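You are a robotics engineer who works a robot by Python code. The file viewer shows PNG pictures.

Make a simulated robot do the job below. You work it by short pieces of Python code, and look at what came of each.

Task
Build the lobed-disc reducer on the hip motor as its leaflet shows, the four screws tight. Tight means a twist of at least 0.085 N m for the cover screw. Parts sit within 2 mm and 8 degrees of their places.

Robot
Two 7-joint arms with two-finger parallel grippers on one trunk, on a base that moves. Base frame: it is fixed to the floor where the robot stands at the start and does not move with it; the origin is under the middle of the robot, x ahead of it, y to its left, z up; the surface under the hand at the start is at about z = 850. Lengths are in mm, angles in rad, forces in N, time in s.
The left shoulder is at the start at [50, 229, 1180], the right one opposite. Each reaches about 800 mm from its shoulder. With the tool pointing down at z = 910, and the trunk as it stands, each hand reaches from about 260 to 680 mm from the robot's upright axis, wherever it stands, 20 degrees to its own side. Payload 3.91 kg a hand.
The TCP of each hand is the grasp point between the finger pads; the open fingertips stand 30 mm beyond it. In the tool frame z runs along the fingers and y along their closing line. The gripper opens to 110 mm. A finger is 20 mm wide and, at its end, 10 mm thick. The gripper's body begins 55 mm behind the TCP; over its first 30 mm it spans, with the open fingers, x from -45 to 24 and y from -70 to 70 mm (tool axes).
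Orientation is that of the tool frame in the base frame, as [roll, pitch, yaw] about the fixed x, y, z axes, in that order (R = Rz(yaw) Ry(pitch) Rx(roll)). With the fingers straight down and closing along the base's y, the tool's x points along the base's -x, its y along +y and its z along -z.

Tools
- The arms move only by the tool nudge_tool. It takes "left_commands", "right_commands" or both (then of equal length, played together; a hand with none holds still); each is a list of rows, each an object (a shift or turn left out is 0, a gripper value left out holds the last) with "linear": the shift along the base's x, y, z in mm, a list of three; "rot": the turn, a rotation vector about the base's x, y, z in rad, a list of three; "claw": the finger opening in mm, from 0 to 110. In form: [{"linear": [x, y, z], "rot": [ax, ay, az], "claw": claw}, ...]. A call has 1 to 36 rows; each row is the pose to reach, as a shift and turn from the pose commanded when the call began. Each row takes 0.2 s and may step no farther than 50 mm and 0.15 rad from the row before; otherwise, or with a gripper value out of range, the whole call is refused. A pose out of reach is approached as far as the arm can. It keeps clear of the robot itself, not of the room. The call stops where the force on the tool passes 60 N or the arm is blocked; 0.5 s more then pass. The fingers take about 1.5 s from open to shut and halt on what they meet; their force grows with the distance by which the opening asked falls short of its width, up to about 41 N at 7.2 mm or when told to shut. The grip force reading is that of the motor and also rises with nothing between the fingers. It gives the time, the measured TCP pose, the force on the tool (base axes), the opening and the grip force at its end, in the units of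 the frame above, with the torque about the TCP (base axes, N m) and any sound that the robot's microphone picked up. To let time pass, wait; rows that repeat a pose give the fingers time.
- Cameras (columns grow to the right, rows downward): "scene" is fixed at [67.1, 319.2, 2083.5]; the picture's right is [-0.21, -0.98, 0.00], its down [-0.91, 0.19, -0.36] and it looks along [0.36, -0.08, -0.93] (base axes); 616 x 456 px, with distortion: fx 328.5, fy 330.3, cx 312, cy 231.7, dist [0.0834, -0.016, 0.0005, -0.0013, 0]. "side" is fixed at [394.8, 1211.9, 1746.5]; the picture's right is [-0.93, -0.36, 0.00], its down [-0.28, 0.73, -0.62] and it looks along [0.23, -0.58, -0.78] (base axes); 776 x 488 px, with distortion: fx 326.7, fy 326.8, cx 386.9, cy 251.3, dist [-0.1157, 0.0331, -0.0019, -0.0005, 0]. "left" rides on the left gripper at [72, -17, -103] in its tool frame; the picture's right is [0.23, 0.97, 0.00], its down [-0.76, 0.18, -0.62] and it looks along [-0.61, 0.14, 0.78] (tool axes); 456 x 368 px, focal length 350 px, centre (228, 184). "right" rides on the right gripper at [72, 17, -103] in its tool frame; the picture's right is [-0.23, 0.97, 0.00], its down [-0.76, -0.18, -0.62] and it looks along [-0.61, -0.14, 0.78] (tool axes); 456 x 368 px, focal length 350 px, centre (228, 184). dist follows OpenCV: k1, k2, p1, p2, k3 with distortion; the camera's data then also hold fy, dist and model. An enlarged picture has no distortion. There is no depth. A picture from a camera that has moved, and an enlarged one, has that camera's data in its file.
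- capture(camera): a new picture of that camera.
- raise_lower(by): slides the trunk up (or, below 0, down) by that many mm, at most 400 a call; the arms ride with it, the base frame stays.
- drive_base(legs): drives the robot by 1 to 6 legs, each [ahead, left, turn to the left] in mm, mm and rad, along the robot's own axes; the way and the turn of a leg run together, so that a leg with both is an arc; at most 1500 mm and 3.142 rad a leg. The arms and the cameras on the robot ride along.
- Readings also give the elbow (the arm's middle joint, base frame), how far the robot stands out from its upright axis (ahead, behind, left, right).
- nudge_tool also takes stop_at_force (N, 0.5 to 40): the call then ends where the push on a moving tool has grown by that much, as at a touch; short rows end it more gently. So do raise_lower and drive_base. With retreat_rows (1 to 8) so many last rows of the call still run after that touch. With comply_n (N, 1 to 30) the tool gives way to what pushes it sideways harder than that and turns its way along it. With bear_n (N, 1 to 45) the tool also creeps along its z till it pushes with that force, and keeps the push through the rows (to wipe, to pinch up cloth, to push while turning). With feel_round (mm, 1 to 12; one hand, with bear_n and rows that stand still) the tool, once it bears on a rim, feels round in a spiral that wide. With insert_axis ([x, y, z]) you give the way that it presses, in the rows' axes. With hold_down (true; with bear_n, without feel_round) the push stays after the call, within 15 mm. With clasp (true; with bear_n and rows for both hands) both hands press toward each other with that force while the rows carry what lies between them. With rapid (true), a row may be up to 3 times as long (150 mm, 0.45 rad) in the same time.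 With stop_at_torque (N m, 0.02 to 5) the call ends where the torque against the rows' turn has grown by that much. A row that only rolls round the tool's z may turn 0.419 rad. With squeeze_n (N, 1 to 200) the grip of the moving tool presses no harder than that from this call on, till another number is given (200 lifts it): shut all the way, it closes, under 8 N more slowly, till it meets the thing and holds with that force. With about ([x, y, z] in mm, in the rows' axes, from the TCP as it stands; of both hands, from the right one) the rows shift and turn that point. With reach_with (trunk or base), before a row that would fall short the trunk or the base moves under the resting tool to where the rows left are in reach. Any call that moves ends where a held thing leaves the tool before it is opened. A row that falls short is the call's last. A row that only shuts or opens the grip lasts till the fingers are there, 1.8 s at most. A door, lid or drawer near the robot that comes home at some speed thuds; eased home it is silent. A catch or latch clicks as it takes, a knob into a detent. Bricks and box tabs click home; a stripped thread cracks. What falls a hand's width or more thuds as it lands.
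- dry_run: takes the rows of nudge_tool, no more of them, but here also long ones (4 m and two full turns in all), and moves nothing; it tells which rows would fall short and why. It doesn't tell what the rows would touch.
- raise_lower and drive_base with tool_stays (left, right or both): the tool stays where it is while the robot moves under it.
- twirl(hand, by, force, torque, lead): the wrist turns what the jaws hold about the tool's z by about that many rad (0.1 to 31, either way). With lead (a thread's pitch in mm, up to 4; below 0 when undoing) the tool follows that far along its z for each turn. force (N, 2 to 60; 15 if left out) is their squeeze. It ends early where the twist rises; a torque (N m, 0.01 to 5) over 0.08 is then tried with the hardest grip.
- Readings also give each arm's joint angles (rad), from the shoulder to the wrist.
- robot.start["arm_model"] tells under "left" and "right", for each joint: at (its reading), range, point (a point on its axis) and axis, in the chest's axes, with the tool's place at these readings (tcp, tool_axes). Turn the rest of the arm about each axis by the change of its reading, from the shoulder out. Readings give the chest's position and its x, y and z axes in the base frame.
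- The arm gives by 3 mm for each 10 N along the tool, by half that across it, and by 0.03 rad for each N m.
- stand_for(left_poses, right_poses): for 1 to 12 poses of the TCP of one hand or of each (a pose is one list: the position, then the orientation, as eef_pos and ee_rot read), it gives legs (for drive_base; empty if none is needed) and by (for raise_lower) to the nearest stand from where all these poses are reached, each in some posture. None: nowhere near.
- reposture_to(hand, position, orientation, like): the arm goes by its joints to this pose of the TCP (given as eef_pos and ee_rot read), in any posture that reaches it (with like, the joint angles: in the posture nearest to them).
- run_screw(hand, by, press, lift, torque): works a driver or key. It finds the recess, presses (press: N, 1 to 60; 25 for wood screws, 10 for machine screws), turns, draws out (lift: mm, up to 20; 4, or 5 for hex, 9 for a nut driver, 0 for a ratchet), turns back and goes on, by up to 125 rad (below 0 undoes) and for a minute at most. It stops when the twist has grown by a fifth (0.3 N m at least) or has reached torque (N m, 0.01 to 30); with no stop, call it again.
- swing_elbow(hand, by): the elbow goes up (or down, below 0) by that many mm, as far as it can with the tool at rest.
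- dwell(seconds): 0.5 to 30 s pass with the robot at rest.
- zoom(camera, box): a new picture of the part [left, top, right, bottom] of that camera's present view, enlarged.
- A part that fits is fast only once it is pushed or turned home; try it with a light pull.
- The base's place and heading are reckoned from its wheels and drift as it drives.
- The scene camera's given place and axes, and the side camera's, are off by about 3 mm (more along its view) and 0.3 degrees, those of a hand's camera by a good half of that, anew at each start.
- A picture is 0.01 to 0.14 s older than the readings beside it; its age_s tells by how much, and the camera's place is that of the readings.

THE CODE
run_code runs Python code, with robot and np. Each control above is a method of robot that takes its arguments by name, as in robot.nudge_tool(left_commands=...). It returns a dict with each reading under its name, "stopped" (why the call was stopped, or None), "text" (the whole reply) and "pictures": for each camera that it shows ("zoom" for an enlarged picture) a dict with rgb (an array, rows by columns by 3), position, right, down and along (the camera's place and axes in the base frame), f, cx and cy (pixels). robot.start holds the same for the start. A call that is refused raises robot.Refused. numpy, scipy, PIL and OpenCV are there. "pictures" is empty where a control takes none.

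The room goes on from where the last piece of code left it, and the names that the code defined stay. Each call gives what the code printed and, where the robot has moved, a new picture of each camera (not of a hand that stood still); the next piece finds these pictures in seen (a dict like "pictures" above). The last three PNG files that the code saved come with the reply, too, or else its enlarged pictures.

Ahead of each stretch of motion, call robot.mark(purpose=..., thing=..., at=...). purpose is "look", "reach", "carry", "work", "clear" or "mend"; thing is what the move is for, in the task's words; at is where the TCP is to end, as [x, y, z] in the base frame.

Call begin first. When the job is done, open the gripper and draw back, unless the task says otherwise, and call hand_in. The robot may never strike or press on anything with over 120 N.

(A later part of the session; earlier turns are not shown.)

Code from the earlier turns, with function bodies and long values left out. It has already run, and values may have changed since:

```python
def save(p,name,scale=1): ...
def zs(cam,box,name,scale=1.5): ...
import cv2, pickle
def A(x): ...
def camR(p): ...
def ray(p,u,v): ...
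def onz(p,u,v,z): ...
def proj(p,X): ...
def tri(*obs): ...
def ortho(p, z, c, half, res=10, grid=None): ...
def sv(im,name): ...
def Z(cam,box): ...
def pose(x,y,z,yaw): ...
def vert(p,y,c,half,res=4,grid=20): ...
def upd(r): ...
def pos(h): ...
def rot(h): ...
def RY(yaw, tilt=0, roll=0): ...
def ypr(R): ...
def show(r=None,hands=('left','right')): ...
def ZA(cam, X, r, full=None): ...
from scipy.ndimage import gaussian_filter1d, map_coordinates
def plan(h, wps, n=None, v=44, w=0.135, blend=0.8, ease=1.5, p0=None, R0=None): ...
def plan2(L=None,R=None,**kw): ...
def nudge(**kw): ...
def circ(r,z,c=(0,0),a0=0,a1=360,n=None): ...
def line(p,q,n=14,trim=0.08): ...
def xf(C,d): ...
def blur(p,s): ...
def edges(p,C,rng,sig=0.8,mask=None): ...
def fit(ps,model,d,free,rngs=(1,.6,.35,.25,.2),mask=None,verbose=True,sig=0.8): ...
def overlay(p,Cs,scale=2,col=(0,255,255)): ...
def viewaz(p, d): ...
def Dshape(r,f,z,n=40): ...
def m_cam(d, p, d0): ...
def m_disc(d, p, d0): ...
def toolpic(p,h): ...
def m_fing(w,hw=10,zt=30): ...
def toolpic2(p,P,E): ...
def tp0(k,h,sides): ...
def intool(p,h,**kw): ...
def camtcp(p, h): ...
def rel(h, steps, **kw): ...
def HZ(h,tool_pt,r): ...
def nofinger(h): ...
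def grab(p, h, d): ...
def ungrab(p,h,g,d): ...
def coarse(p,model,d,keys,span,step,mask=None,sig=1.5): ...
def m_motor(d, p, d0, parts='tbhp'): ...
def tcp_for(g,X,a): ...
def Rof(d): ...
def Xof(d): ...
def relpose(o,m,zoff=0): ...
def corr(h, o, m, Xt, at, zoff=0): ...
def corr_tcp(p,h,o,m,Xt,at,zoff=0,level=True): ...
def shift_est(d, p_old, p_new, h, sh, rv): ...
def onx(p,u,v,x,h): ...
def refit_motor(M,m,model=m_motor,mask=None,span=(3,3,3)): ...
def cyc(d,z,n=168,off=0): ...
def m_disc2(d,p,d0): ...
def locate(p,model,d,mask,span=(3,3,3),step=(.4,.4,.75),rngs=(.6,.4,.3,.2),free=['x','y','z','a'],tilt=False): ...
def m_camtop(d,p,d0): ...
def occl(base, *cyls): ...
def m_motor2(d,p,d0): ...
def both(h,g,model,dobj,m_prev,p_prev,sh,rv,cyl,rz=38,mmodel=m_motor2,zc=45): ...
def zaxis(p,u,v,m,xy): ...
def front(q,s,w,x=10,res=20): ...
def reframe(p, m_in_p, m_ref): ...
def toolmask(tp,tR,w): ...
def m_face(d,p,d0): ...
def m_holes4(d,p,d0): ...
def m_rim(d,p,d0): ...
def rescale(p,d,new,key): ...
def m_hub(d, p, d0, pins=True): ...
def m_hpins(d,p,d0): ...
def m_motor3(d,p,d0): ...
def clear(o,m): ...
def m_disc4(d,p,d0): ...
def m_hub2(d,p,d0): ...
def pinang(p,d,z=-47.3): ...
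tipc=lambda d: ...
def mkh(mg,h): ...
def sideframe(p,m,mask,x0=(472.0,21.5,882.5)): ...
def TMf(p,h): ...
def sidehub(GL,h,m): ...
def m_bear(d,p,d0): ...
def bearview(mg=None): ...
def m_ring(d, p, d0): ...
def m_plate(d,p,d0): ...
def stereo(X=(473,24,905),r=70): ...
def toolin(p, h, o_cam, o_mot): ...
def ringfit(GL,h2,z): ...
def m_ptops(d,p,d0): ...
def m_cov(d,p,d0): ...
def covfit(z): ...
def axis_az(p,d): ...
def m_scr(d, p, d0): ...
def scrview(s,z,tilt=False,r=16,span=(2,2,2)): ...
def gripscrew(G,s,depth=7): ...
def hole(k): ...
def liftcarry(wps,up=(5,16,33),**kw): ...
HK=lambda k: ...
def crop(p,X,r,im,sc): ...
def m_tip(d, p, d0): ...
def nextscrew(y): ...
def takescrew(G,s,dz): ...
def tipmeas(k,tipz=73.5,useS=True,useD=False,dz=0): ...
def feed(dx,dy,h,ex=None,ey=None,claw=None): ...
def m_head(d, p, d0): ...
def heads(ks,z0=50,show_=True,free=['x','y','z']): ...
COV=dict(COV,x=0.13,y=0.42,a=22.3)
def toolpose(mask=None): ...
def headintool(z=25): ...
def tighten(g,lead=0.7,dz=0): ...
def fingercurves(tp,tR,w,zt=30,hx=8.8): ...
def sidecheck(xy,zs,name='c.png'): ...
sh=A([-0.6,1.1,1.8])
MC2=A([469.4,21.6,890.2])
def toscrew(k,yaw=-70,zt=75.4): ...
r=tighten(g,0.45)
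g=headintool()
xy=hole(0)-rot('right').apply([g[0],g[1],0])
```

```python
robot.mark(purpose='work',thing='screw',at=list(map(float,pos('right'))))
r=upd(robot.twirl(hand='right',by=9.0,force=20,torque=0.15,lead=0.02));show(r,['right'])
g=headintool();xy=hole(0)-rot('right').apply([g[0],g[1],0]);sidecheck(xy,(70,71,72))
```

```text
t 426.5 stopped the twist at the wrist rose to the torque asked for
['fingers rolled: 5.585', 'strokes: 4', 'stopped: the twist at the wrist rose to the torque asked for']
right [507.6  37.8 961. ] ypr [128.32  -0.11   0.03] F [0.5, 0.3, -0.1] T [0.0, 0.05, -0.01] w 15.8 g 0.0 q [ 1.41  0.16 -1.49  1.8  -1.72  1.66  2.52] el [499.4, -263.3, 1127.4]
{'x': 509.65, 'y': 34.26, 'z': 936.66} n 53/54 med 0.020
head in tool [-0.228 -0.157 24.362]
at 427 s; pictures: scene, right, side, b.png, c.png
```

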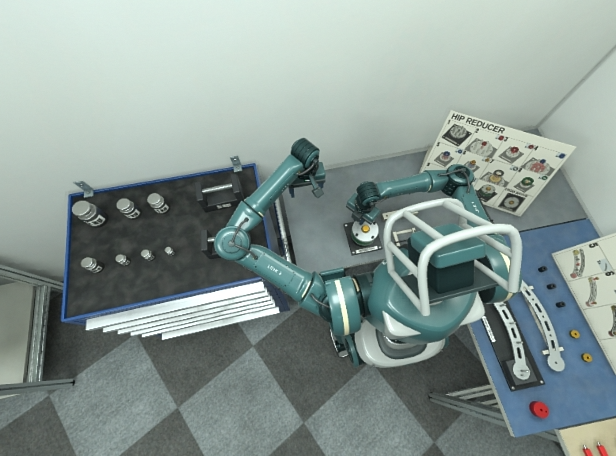

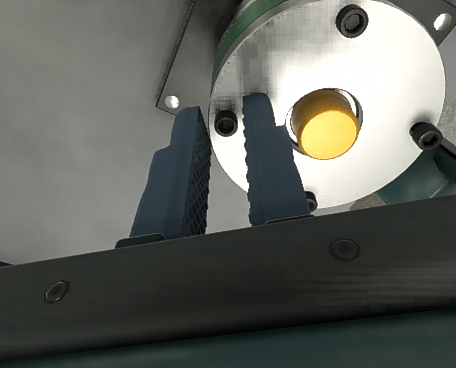

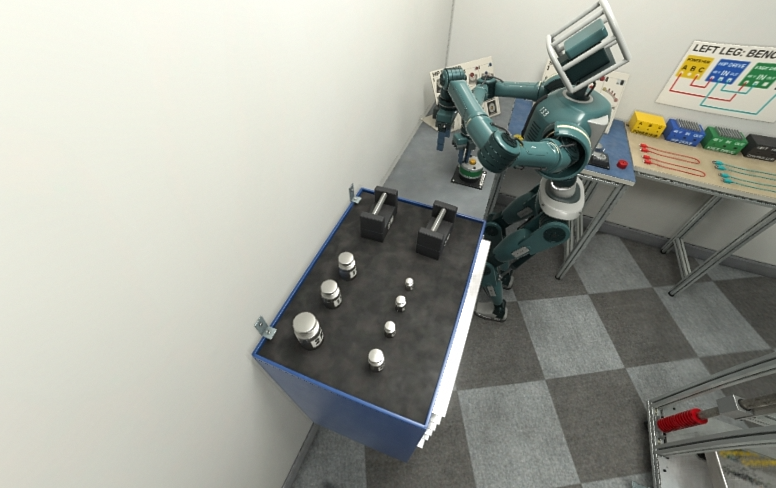

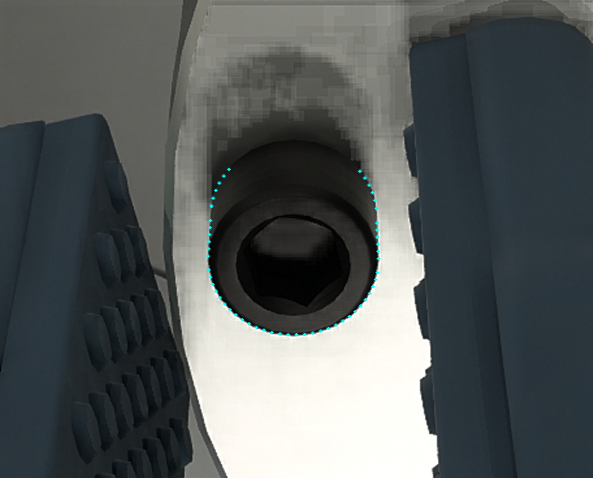

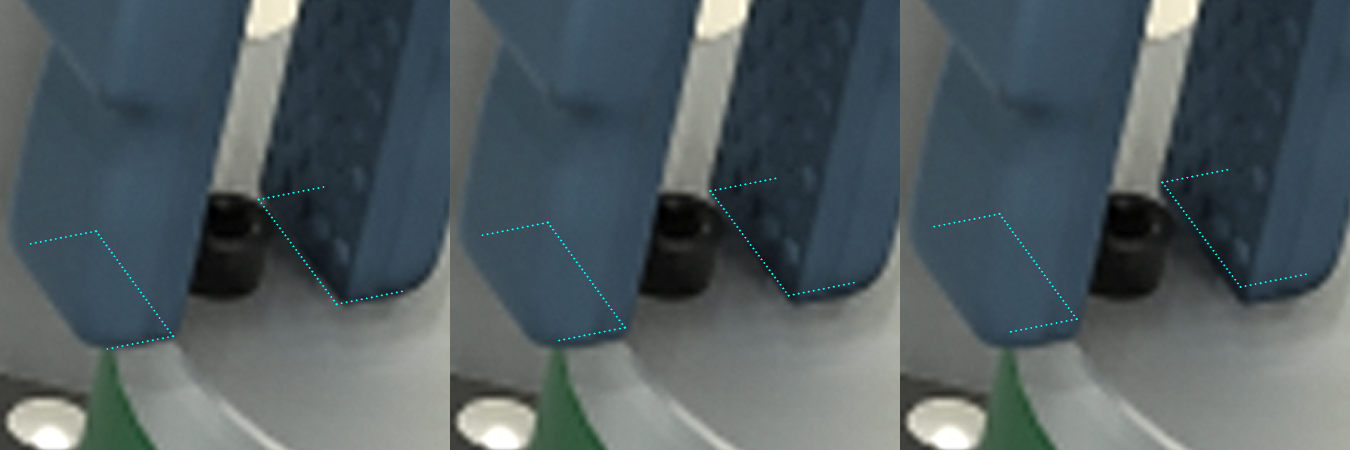

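```python
r=toscrew(2,zt=75.8)
g=headintool()
```

```text
[508.  38. 963.] 0.05 [508.  38. 967.] 0.18 [508.  38. 972.] 0.33 [508.  38. 977.] 0.47 [505.  37. 980.] 0.62 [499.  34. 980.] 0.76 [492.  31. 980.] 0.9 [486.  29. 980.] 1.05 [479.  26. 980.] 1.19 [473.  23. 980.] 1.34 [466.  20. 980.] 1.48 [459.  18. 980.] 1.63 [453.  15. 980.] 1.77 [446.  12. 980.] 1.92 [440.   9. 980.] 2.06 [433.   7. 980.] 2.21 [431.   6. 978.] 2.35 [431.   6. 974.] 2.5 [431.   6. 970.] 2.64 [431.   6. 967.] 2.77 [431.   6. 966.] 2.82 every row is in reach
t 431.2 stopped None
["right joints allow a turn about the tool's z of: [3.142, -2.967]"]
right [431.    5.5 965.6] ypr [-69.99   0.06   0.21] F [0.1, -0.6, -0.3] T [0.02, 0.0, -0.01] w 20.4 g 0.0 q [ 1.47  0.24 -1.56  2.13 -1.66  1.61 -0.04] el [501.8, -287.7, 1143.1]
{'x': 430.58, 'y': 9.12, 'z': 940.28} n 52/54 med 0.024
head in tool [-0.431  0.279 24.828]
at 431 s; pictures: scene, right, side, b.png
```

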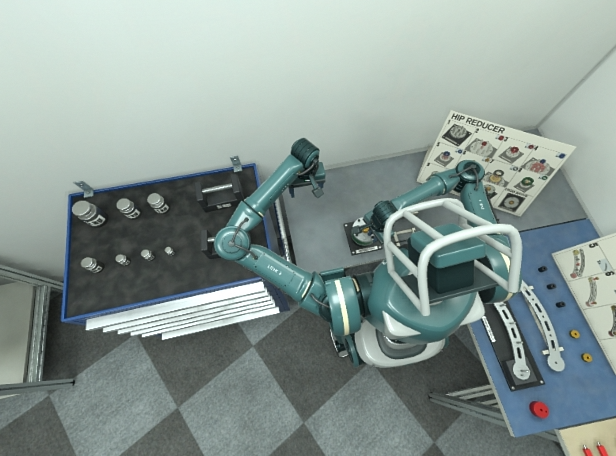

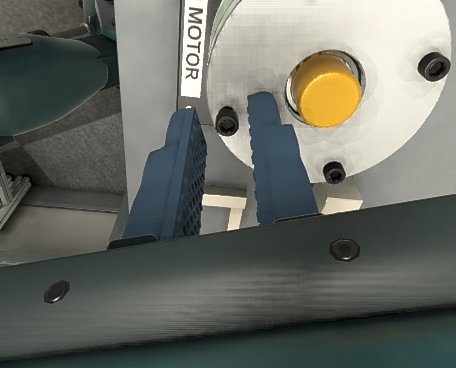

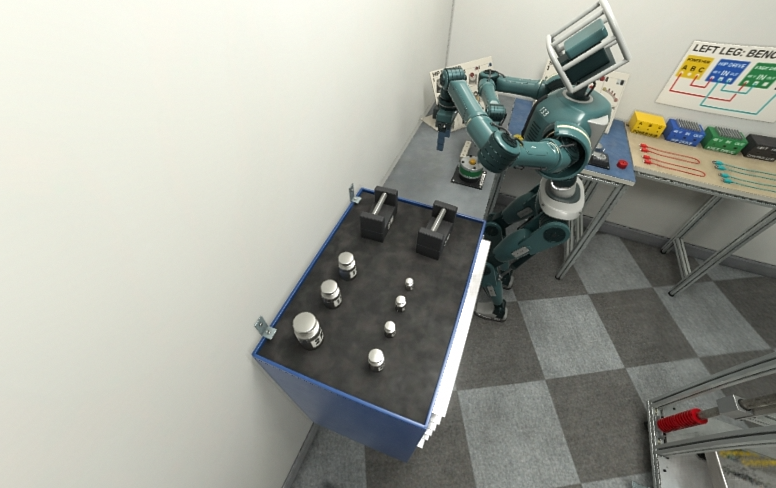

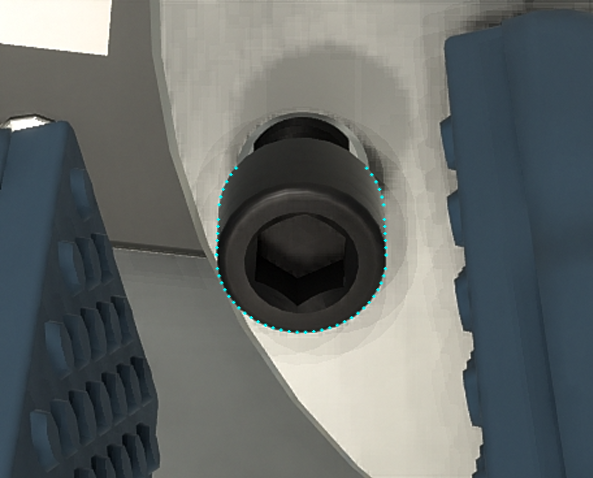

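```python
r=tighten(g,0.3)
g=headintool()
```

```text
shift [ 0.469 -0.181  0.   ]
t 494.9 stopped None
['fingers rolled: 21.642', 'strokes: 8']
right [431.5   5.8 961.9] ypr [129.47  -0.57  -0.44] F [0.1, -0.1, -0.1] T [0.01, 0.03, -0.01] w 16.6 g 0.0 q [ 1.29  0.23 -1.43  2.13 -1.77  1.79  2.74] el [494.3, -281.4, 1093.7]
{'x': 432.93, 'y': 3.93, 'z': 937.46} n 54/54 med 0.025
head in tool [-0.873 -0.218 25.403]
at 495 s; pictures: scene, right, side, b.png
```

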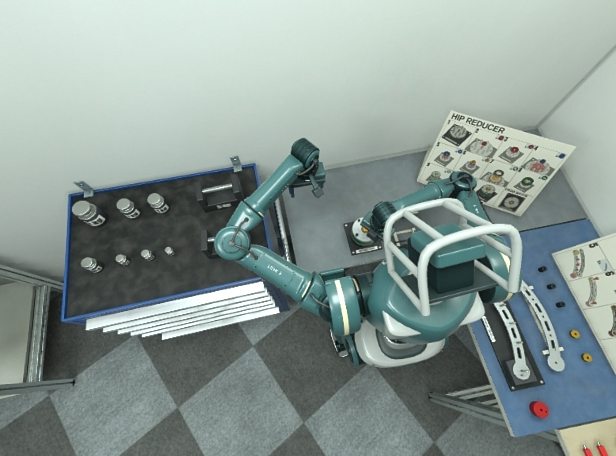

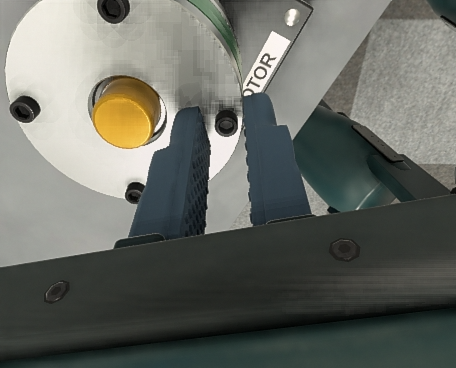

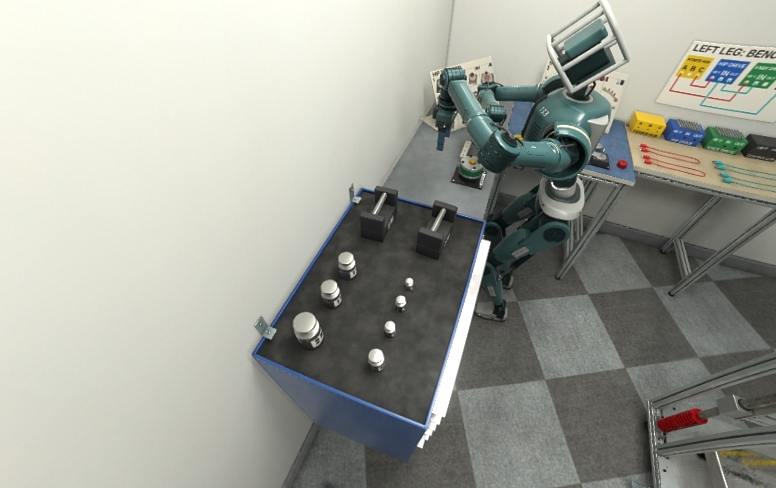

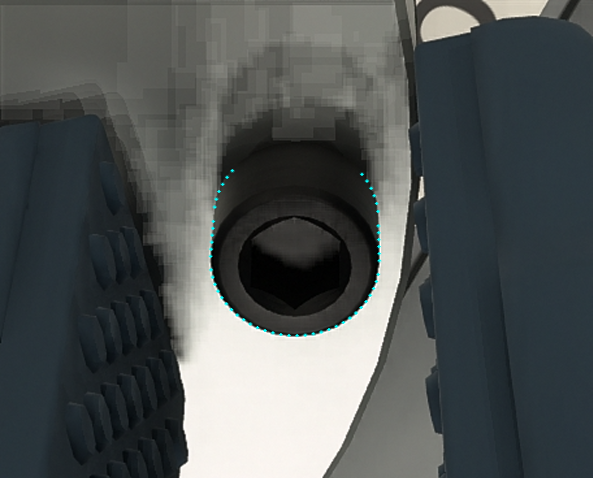

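```python
robot.mark(purpose='work',thing='screw',at=list(map(float,pos('right'))))
r=upd(robot.twirl(hand='right',by=9.0,force=20,torque=0.15,lead=0.15));show(r,['right'])
g=headintool()
```

```text
t 529.2 stopped the twist at the wrist rose to the torque asked for
['fingers rolled: 4.084', 'strokes: 5', 'stopped: the twist at the wrist rose to the torque asked for']
right [431.3   6.3 962.1] ypr [-52.4    0.4    0.09] F [-0.4, 0.8, -0.1] T [0.01, 0.0, 0.02] w 16.4 g 0.0 q [ 1.45  0.24 -1.55  2.12 -1.68  1.63 -0.35] el [501.6, -285.6, 1138.8]
{'x': 430.47, 'y': 8.71, 'z': 936.31} n 54/54 med 0.025
head in tool [-0.609 -0.193 25.941]
at 529 s; pictures: scene, right, side, b.png
```

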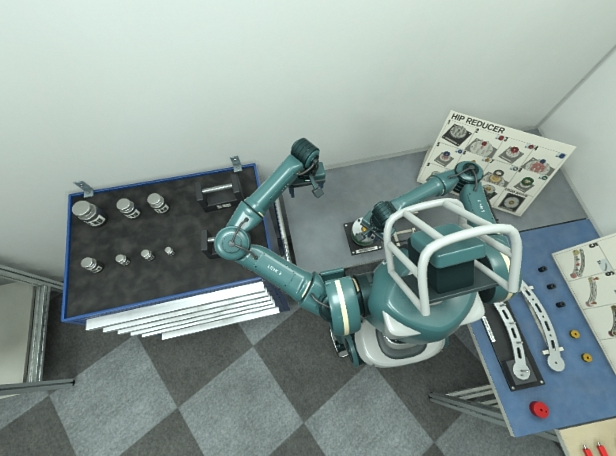

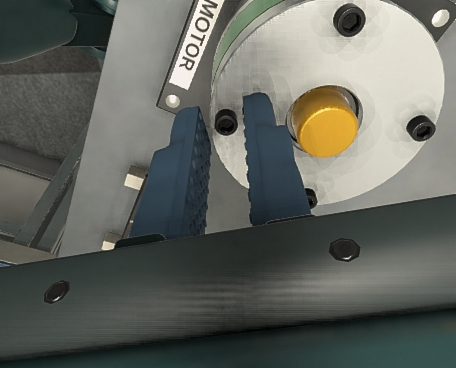

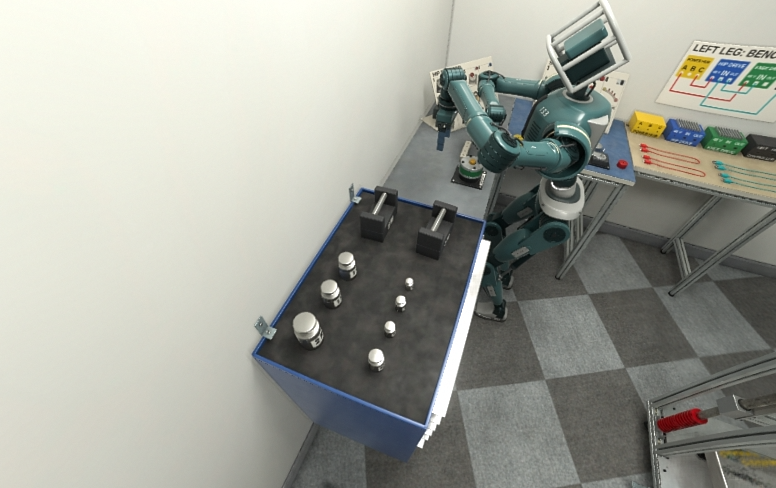

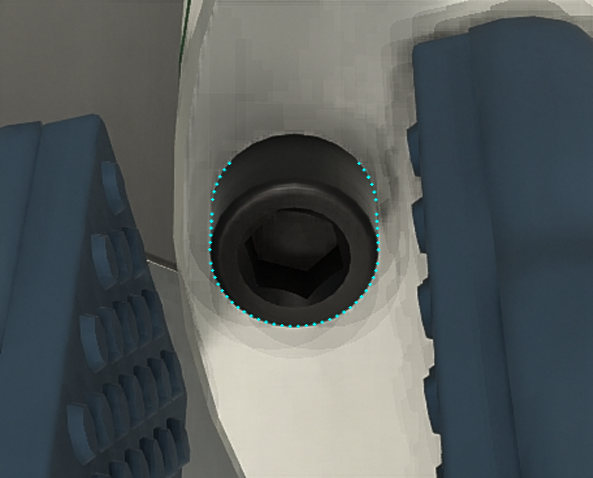

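```python
p0=pos('right');T=A([500,-30,1085])
robot.mark(purpose='clear',thing='screw',at=list(map(float,T)))
rows=plan('right',[(p0+[0,0,40],None,20),(T,RY(-75),80)],blend=.7)
for r in rows: print(np.round(p0+r['linear'],0),r.get('claw'),end=' ')
r=nudge(right_commands=rows)
S,D=stereo((478,24,930),70)
cF=fit([S,D],m_cov,COV,['x','y','z'],rngs=(.8,.5,.4))
HD=heads([0,1,2,3],z0=46)
save(S,'b.png',1.5);save(D,'c.png',1.5)
```

```text
[431.   6. 975.] 20.0 [ 437.    3. 1005.] 80.0 [ 455.   -6. 1031.] 80.0 [ 475.  -17. 1055.] 80.0 [ 493.  -26. 1077.] 80.0 [ 500.  -30. 1085.] 80.0 t 530.9 stopped None
["right joints allow a turn about the tool's z of: [3.316, -2.793]"]
right [ 499.   -32.3 1086.5] ypr [-75.03  -0.06  -0.03] F [0.7, -1.0, 0.6] T [0.01, -0.03, 0.01] w 80.2 g 0.2 q [ 1.71  0.38 -1.37  1.95 -1.35  1.75 -0.22] el [491.7, -327.3, 1217.7]
{'x': 0.14, 'y': 0.33, 'z': 39.91} n 383/592 med 0.122
{'x': 38.43, 'y': 16.06, 'z': 46.08} n 108/108 med 0.060
{'x': -16.0, 'y': 38.59, 'z': 46.1} n 100/108 med 0.074
{'z': 45.39} n 54/54 med 0.031
{'x': 15.97, 'y': -38.32, 'z': 45.88} n 107/108 med 0.077
at 531 s; pictures: scene, right, side, a.png, b.png, c.png
```

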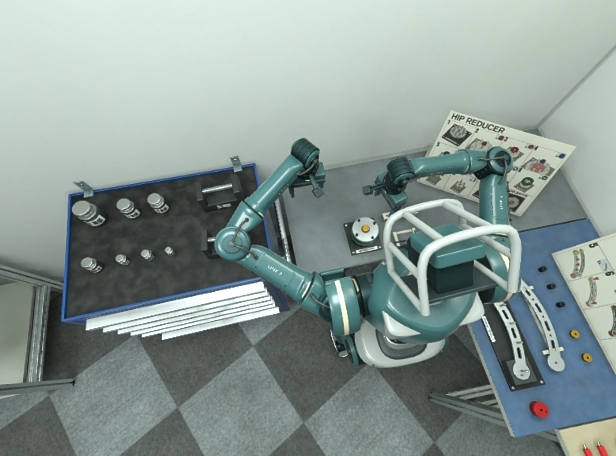

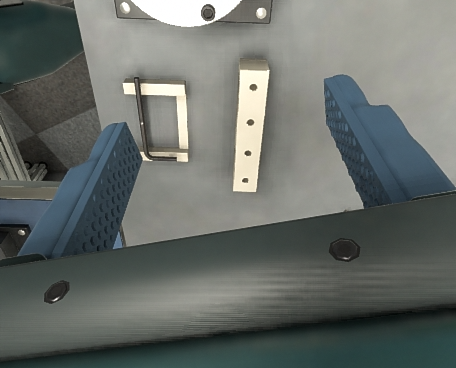

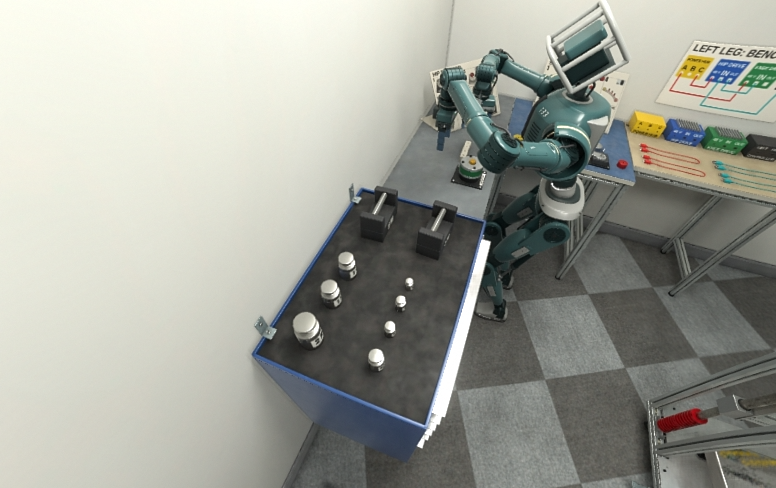

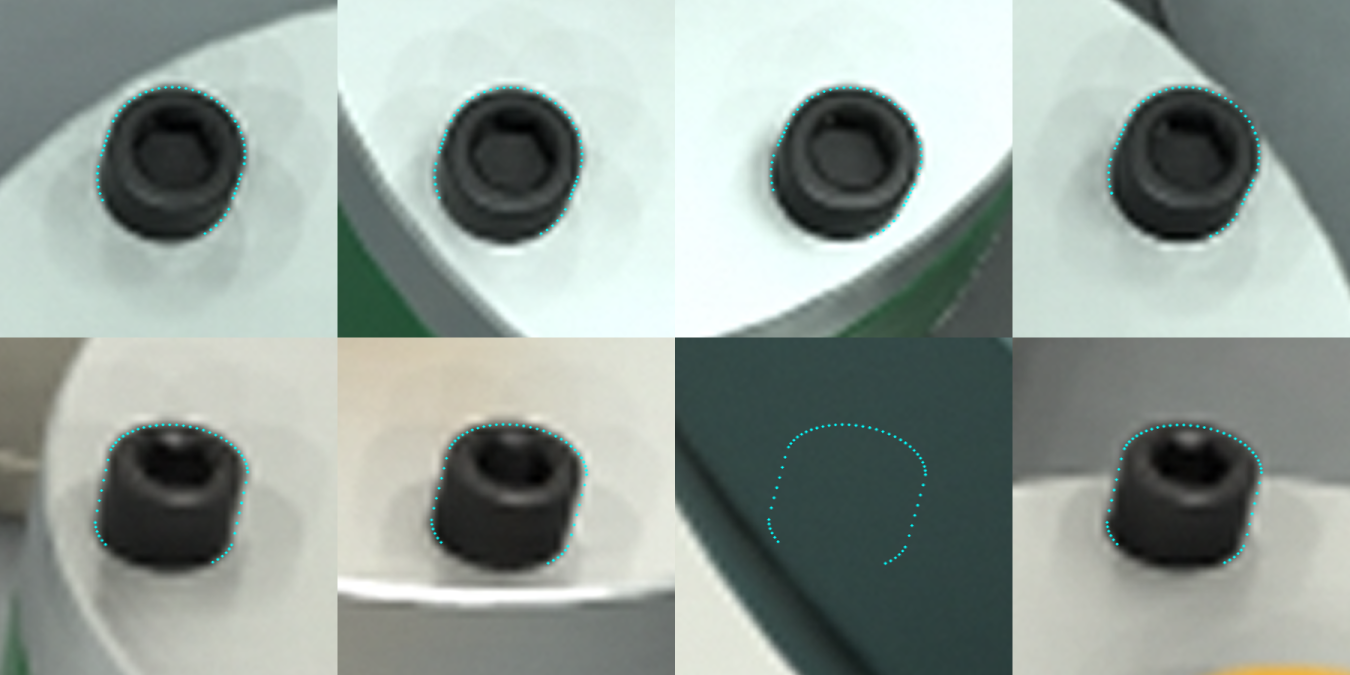

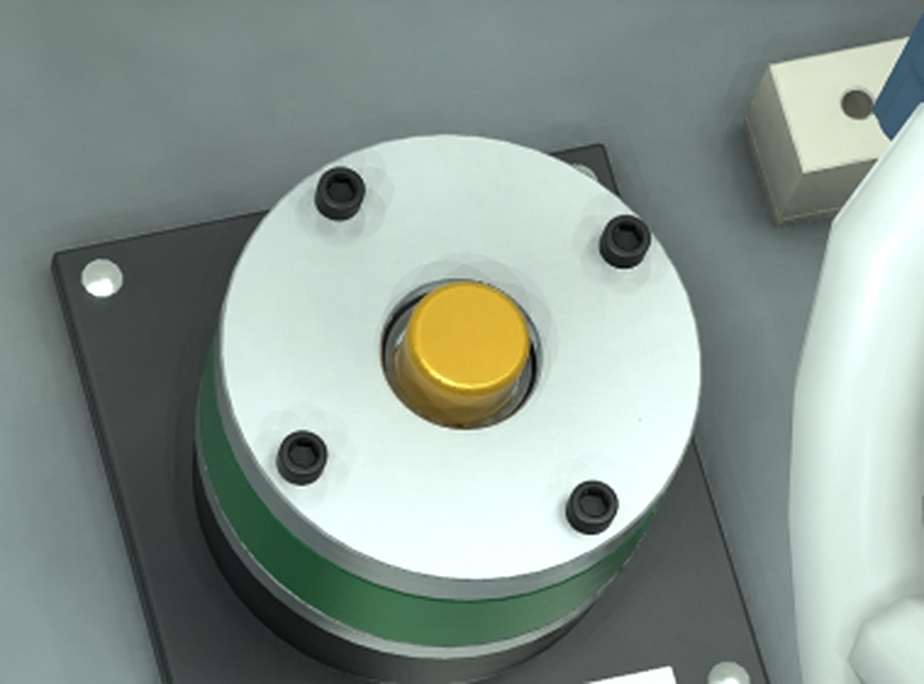

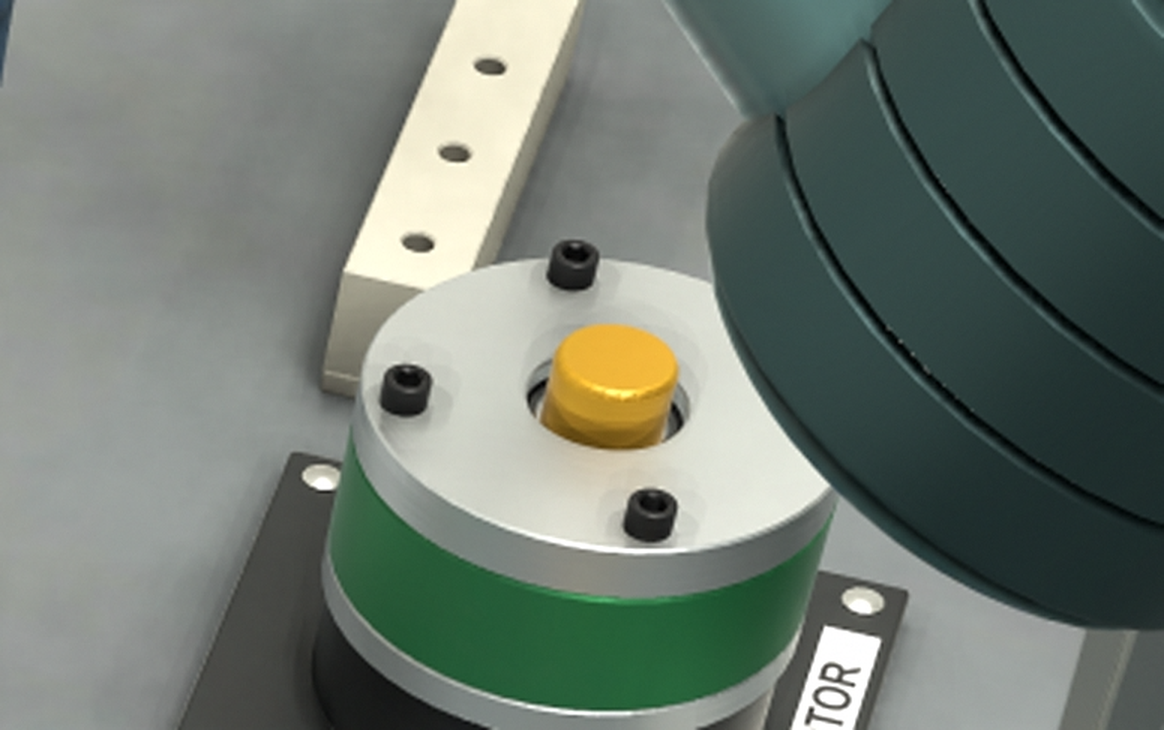

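```python
ims=[]
acc=None
Ss=[stereo((478,24,930),60)[0] for i in range(4)]
for k in range(4):
    h=HD[k];tot=0
    for S_ in Ss:
        u=np.linspace(-5.5,5.5,330);XX,YY=np.meshgrid(u,-u)
        uv=proj(S_,np.stack([h['x']+XX.ravel(),h['y']+YY.ravel(),h['z']+0*XX.ravel()],1))-.5
        tot=tot+map_coordinates(S_['rgb'].astype(float).mean(2),[uv[:,1],uv[:,0]],order=3).reshape(XX.shape)/len(Ss)
    rr=np.hypot(XX,YY);th=np.arctan2(YY,XX);m=(rr>2.35)&(rr<3.1)
    c=(tot[m]*np.exp(6j*th[m])).mean();print(k,'corner angle',(np.degrees(np.angle(-c))/6)%60,abs(c))
    ims.append(np.clip((tot-10)*3,0,255).astype(np.uint8))
sv(np.hstack(ims),'a.png')
save(Z('scene',[410,100,590,235]),'b.png',2)
save(Z('scene',[270,130,470,290]),'c.png',1.6)
```

```text
0 corner angle 0.9140348083654953 1.0777605389560811
1 corner angle 2.7801331645513723 1.196046485288818
2 corner angle 4.7332917940348525 1.0811631944200717
3 corner angle 11.302663072954083 0.7481919170503305
at 531 s; pictures: a.png, b.png, c.png
```

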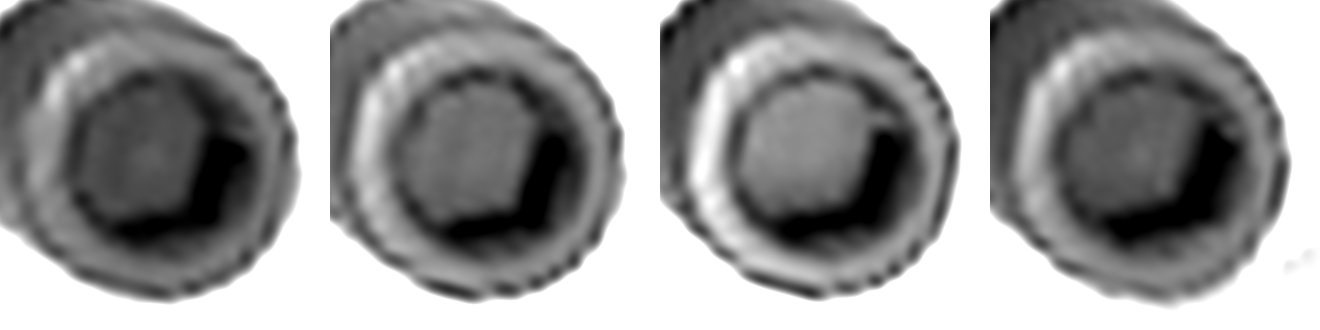

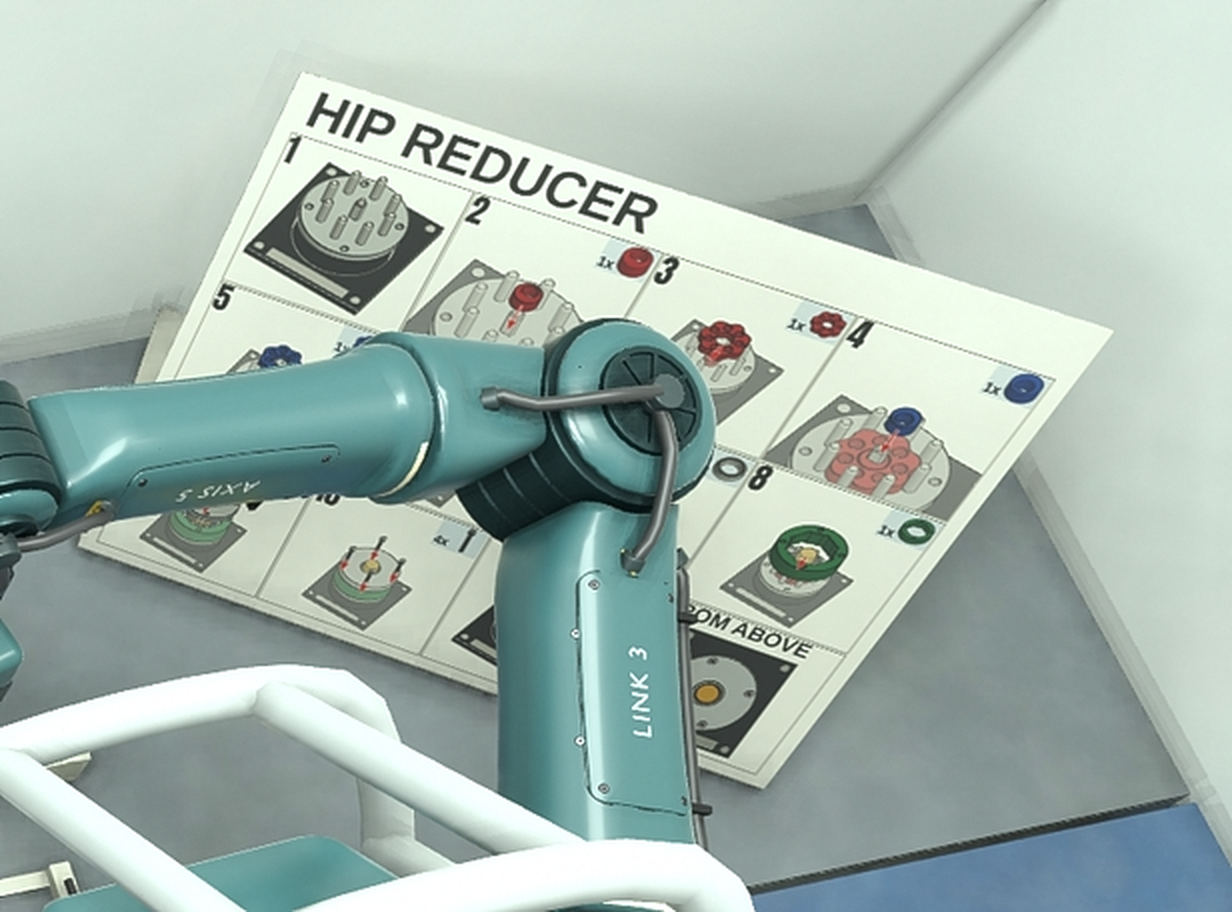

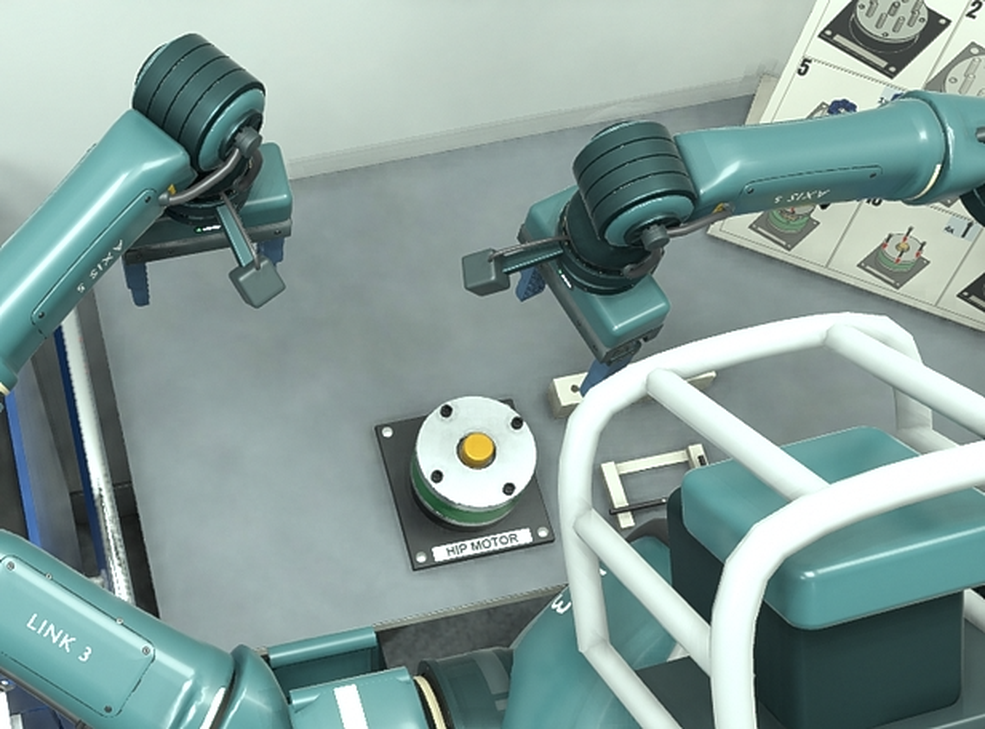

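```python
P=robot.capture(camera='right')['pictures']['right']
Gh=Z('right',[188,0,228,32]);save(Gh,'b.png',1.5)
X=A([469.5+15.94,25-38.48,936.8])
h=locate(Gh,m_head,dict(x=X[0],y=X[1],z=X[2],a=0,R=4.92,c=.6,hh=6),None,span=(4,4,0),step=(.25,.25,1),rngs=(.5,.3,.2),free=['x','y'])
def topview(ps,h,n=440,dz=0):
    u=np.linspace(-5.5,5.5,n);XX,YY=np.meshgrid(u,-u);tot=0
    for p in ps:
        uv=proj(p,np.stack([h['x']+XX.ravel(),h['y']+YY.ravel(),h['z']+dz+0*XX.ravel()],1))-.5
        tot=tot+map_coordinates(p['rgb'].astype(float).mean(2),[uv[:,1],uv[:,0]],order=3,mode='nearest').reshape(XX.shape)/len(ps)
    return tot
Gs=[Z('right',[188,0,228,32]) for i in range(4)]
tv=topview(Gs,h);lo,hi=np.percentile(tv[120:320,120:320],[1,99])
im=cv2.cvtColor(np.clip((tv-lo)/(hi-lo)*230,0,255).astype(np.uint8),cv2.COLOR_GRAY2RGB)
ims=[im.copy()]
for a0 in(2,11):
    j=im.copy()
    for k in range(6):
        a=np.radians(a0+60*k);cv2.circle(j,(int(220+40*2.95*np.cos(a)),int(220-40*2.95*np.sin(a))),3,(255,0,0),-1)
    ims.append(j)
sv(np.hstack(ims),'a.png')
```

```text
{'x': 485.52, 'y': -13.49} n 54/54 med 0.028
at 531 s; pictures: b.png, a.png
```

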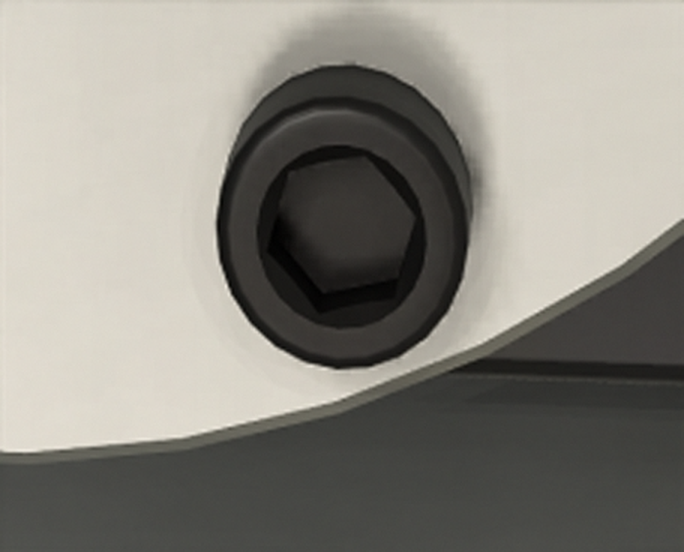

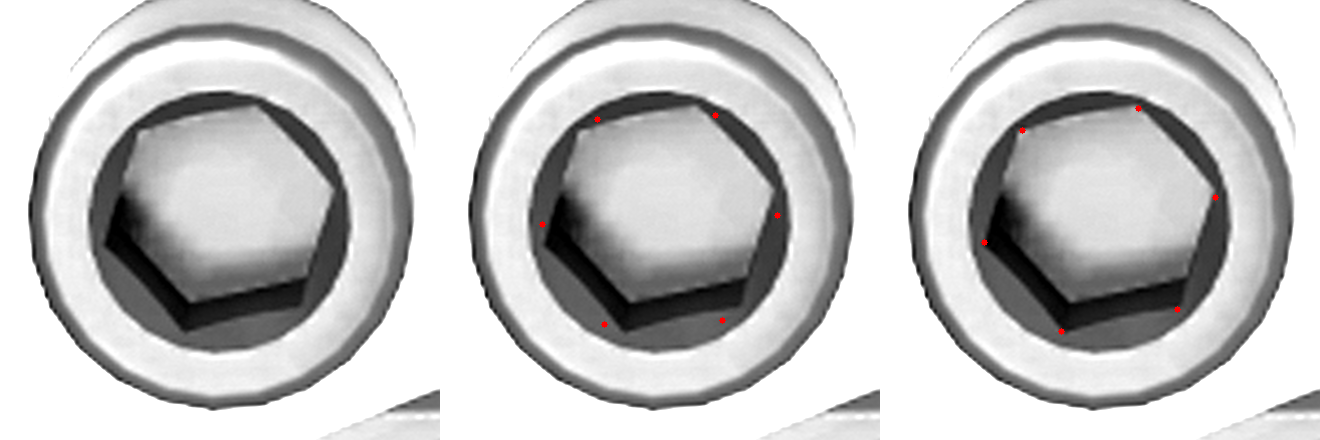

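```python
T=MC2+hole(3)+[0,0,72.6]
robot.mark(purpose='reach',thing='screw',at=list(map(float,T)))
rows=plan('right',[(T+[0,0,28],RY(-75),20),(T,None,20)],blend=.7,v=26,ease=2)
p0=pos('right')
for r in rows: print(np.round(p0+r['linear'],0),r.get('claw'),end=' ')
r=nudge(right_commands=rows)
g=headintool();xy=hole(3)-rot('right').apply([g[0],g[1],0]);sidecheck(xy,(71,72,73))
```

```text
[ 498.  -31. 1080.] 20.0 [ 495.  -28. 1062.] 20.0 [ 492.  -24. 1037.] 20.0 [ 488.  -20. 1013.] 20.0 [486. -17. 988.] 20.0 [485. -17. 969.] 20.0 [485. -17. 963.] 20.0 t 532.8 stopped None
["right joints allow a turn about the tool's z of: [3.142, -2.793]"]
right [486.8 -15.6 961. ] ypr [-74.98  -0.17   0.32] F [-0.3, -1.1, -0.3] T [0.0, 0.0, 0.01] w 35.4 g 0.1 q [ 1.5   0.34 -1.57  2.02 -1.65  1.57 -0.16] el [495.0, -314.6, 1151.4]
{'x': 484.85, 'y': -14.52, 'z': 935.89} n 54/54 med 0.023
head in tool [-1.808 -1.526 24.66 ]
at 533 s; pictures: scene, right, side, b.png, c.png
```

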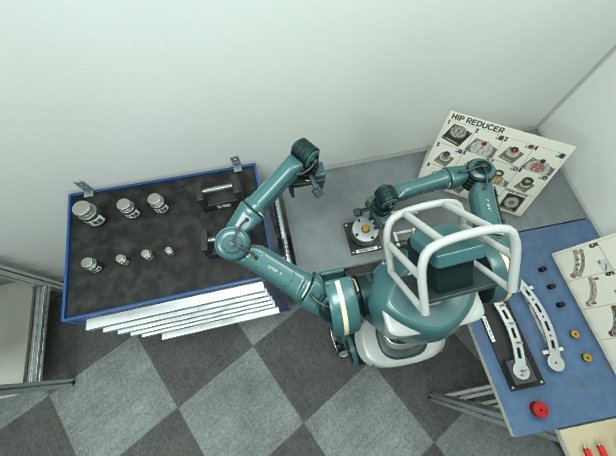

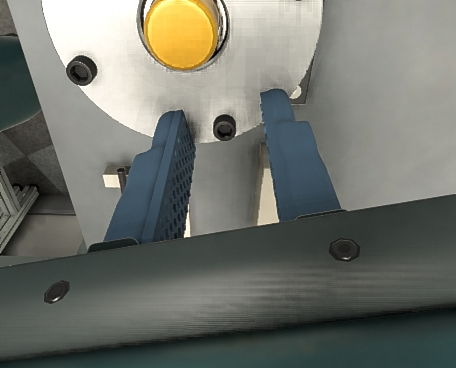

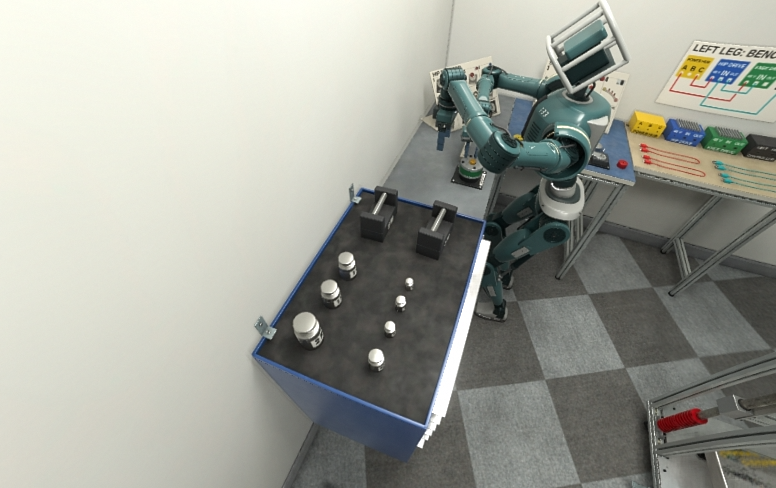

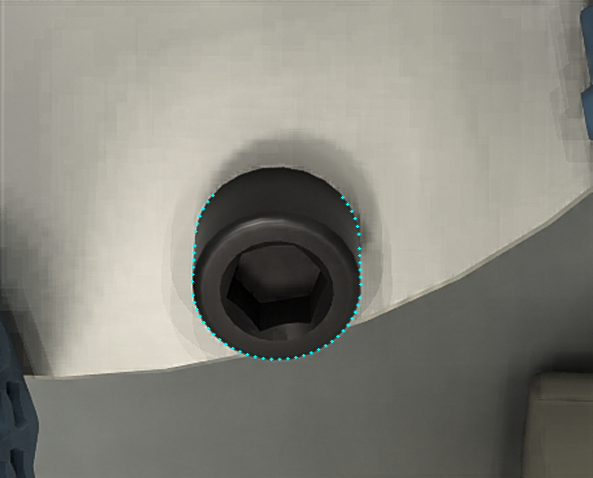

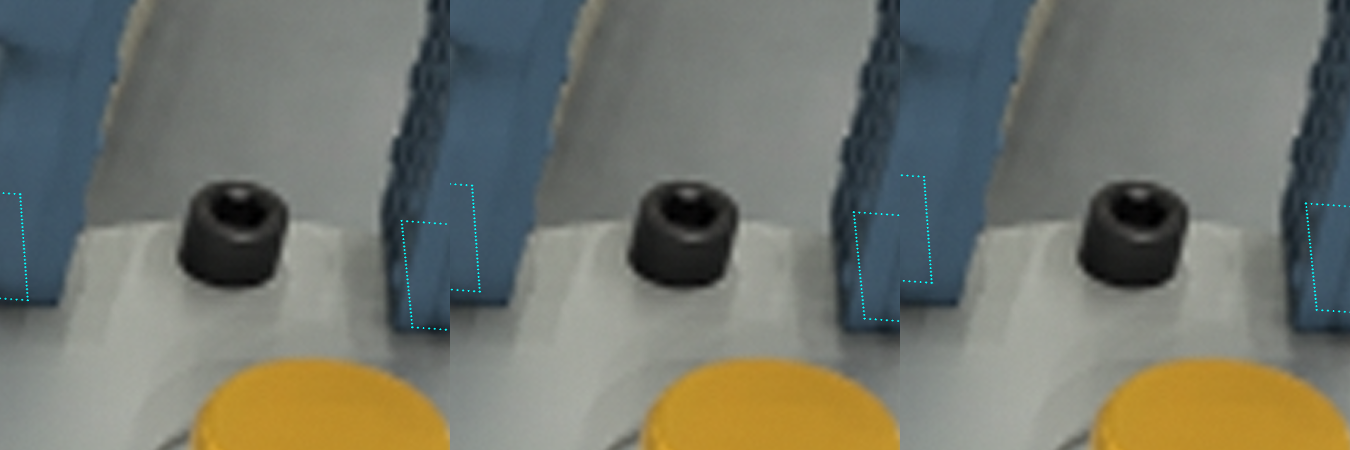

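```python
sh=rot('right').apply([g[0]+.2,g[1]+.1,0]);sh[2]=1.4;print(sh)
robot.mark(purpose='reach',thing='screw',at=list(map(float,pos('right')+sh)))
r=rel('right',[(sh,None,16),(sh,None,16),(sh,None,0)],squeeze_n=200)
G=HZ('right',(0,0,27),14);save(G,'a.png',1.3)
sidecheck(hole(3),(71,72,73))
```

```text
[-0.961 -1.922  1.4  ]
t 534.5 stopped None
["right joints allow a turn about the tool's z of: [3.142, -2.793]"]
right [485.7 -15.7 960.8] ypr [-74.98  -0.06   0.03] F [0.7, -0.1, 0.7] T [-0.03, -0.01, 0.04] w 8.7 g 40.7 q [ 1.5   0.35 -1.57  2.02 -1.64  1.57 -0.16] el [492.2, -317.8, 1153.4]
at 535 s; pictures: scene, right, side, a.png, c.png
```

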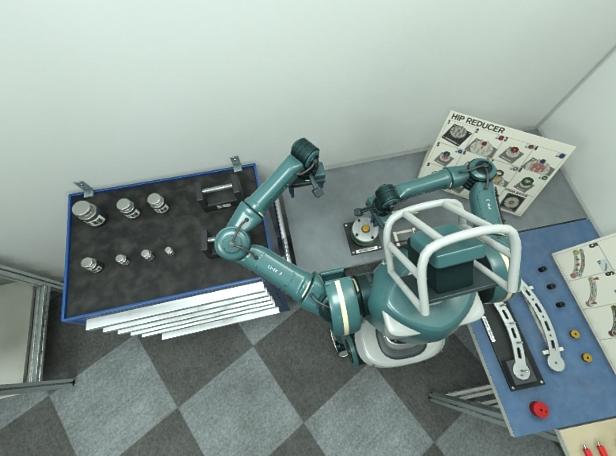

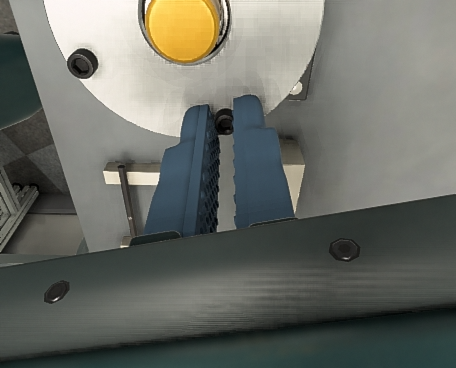

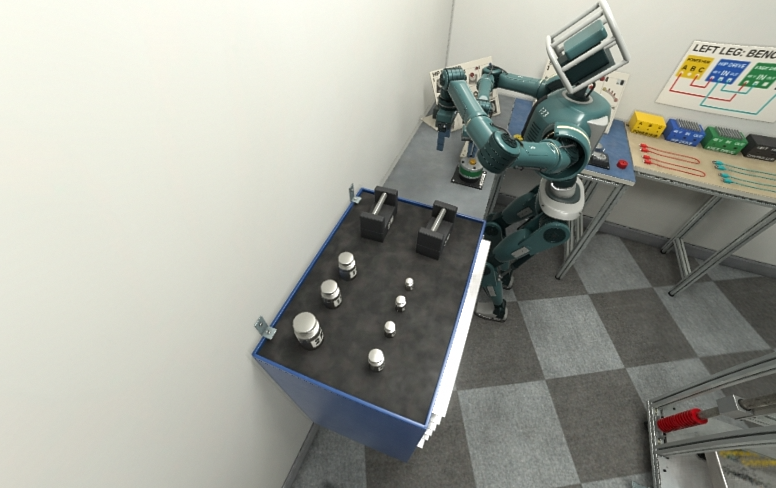

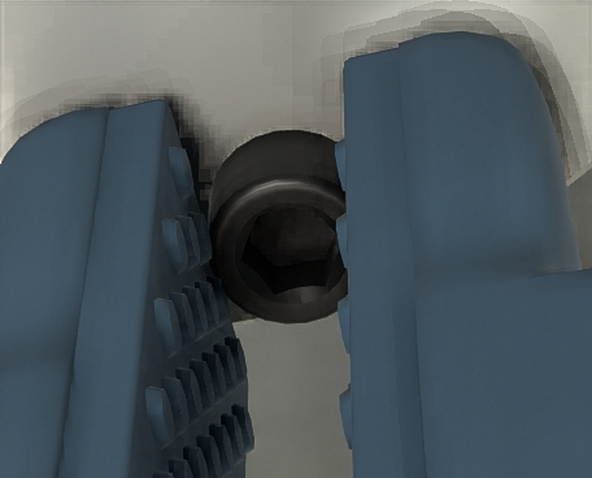

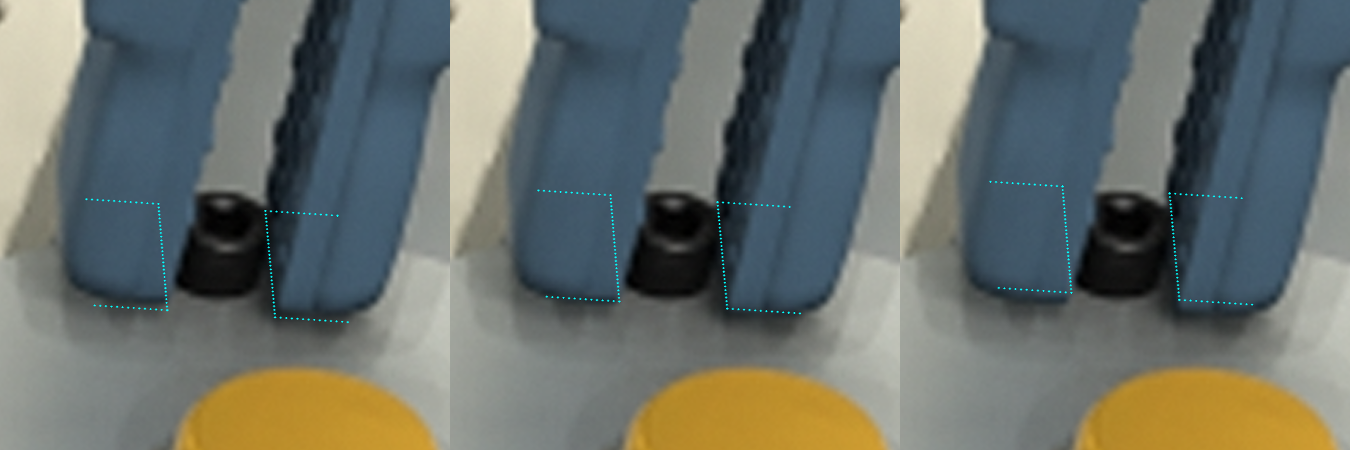

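```python
robot.mark(purpose='work',thing='screw',at=list(map(float,pos('right'))))
r=rel('right',[((0,0,0),(0,0,-0.03*(i+1)),None) for i in range(18)],stop_at_torque=0.16)
G=HZ('right',(0,0,27),14);save(G,'a.png',1.3)
tq=[robot.capture(camera='right').get('right_ft_torque') for i in range(6)];print(tq)
```

```text
t 539.2 stopped None
["right joints allow a turn about the tool's z of: [2.618, -3.316]"]
right [484.8 -15.7 962.9] ypr [-105.57    0.23   -0.09] F [-0.6, 0.0, -2.9] T [0.0, -0.03, 0.03] w 7.7 g 40.9 q [ 1.48  0.35 -1.57  2.02 -1.66  1.58  0.37] el [494.1, -320.2, 1150.0]
[None, None, None, None, None, None]
at 539 s; pictures: scene, right, side, a.png
```

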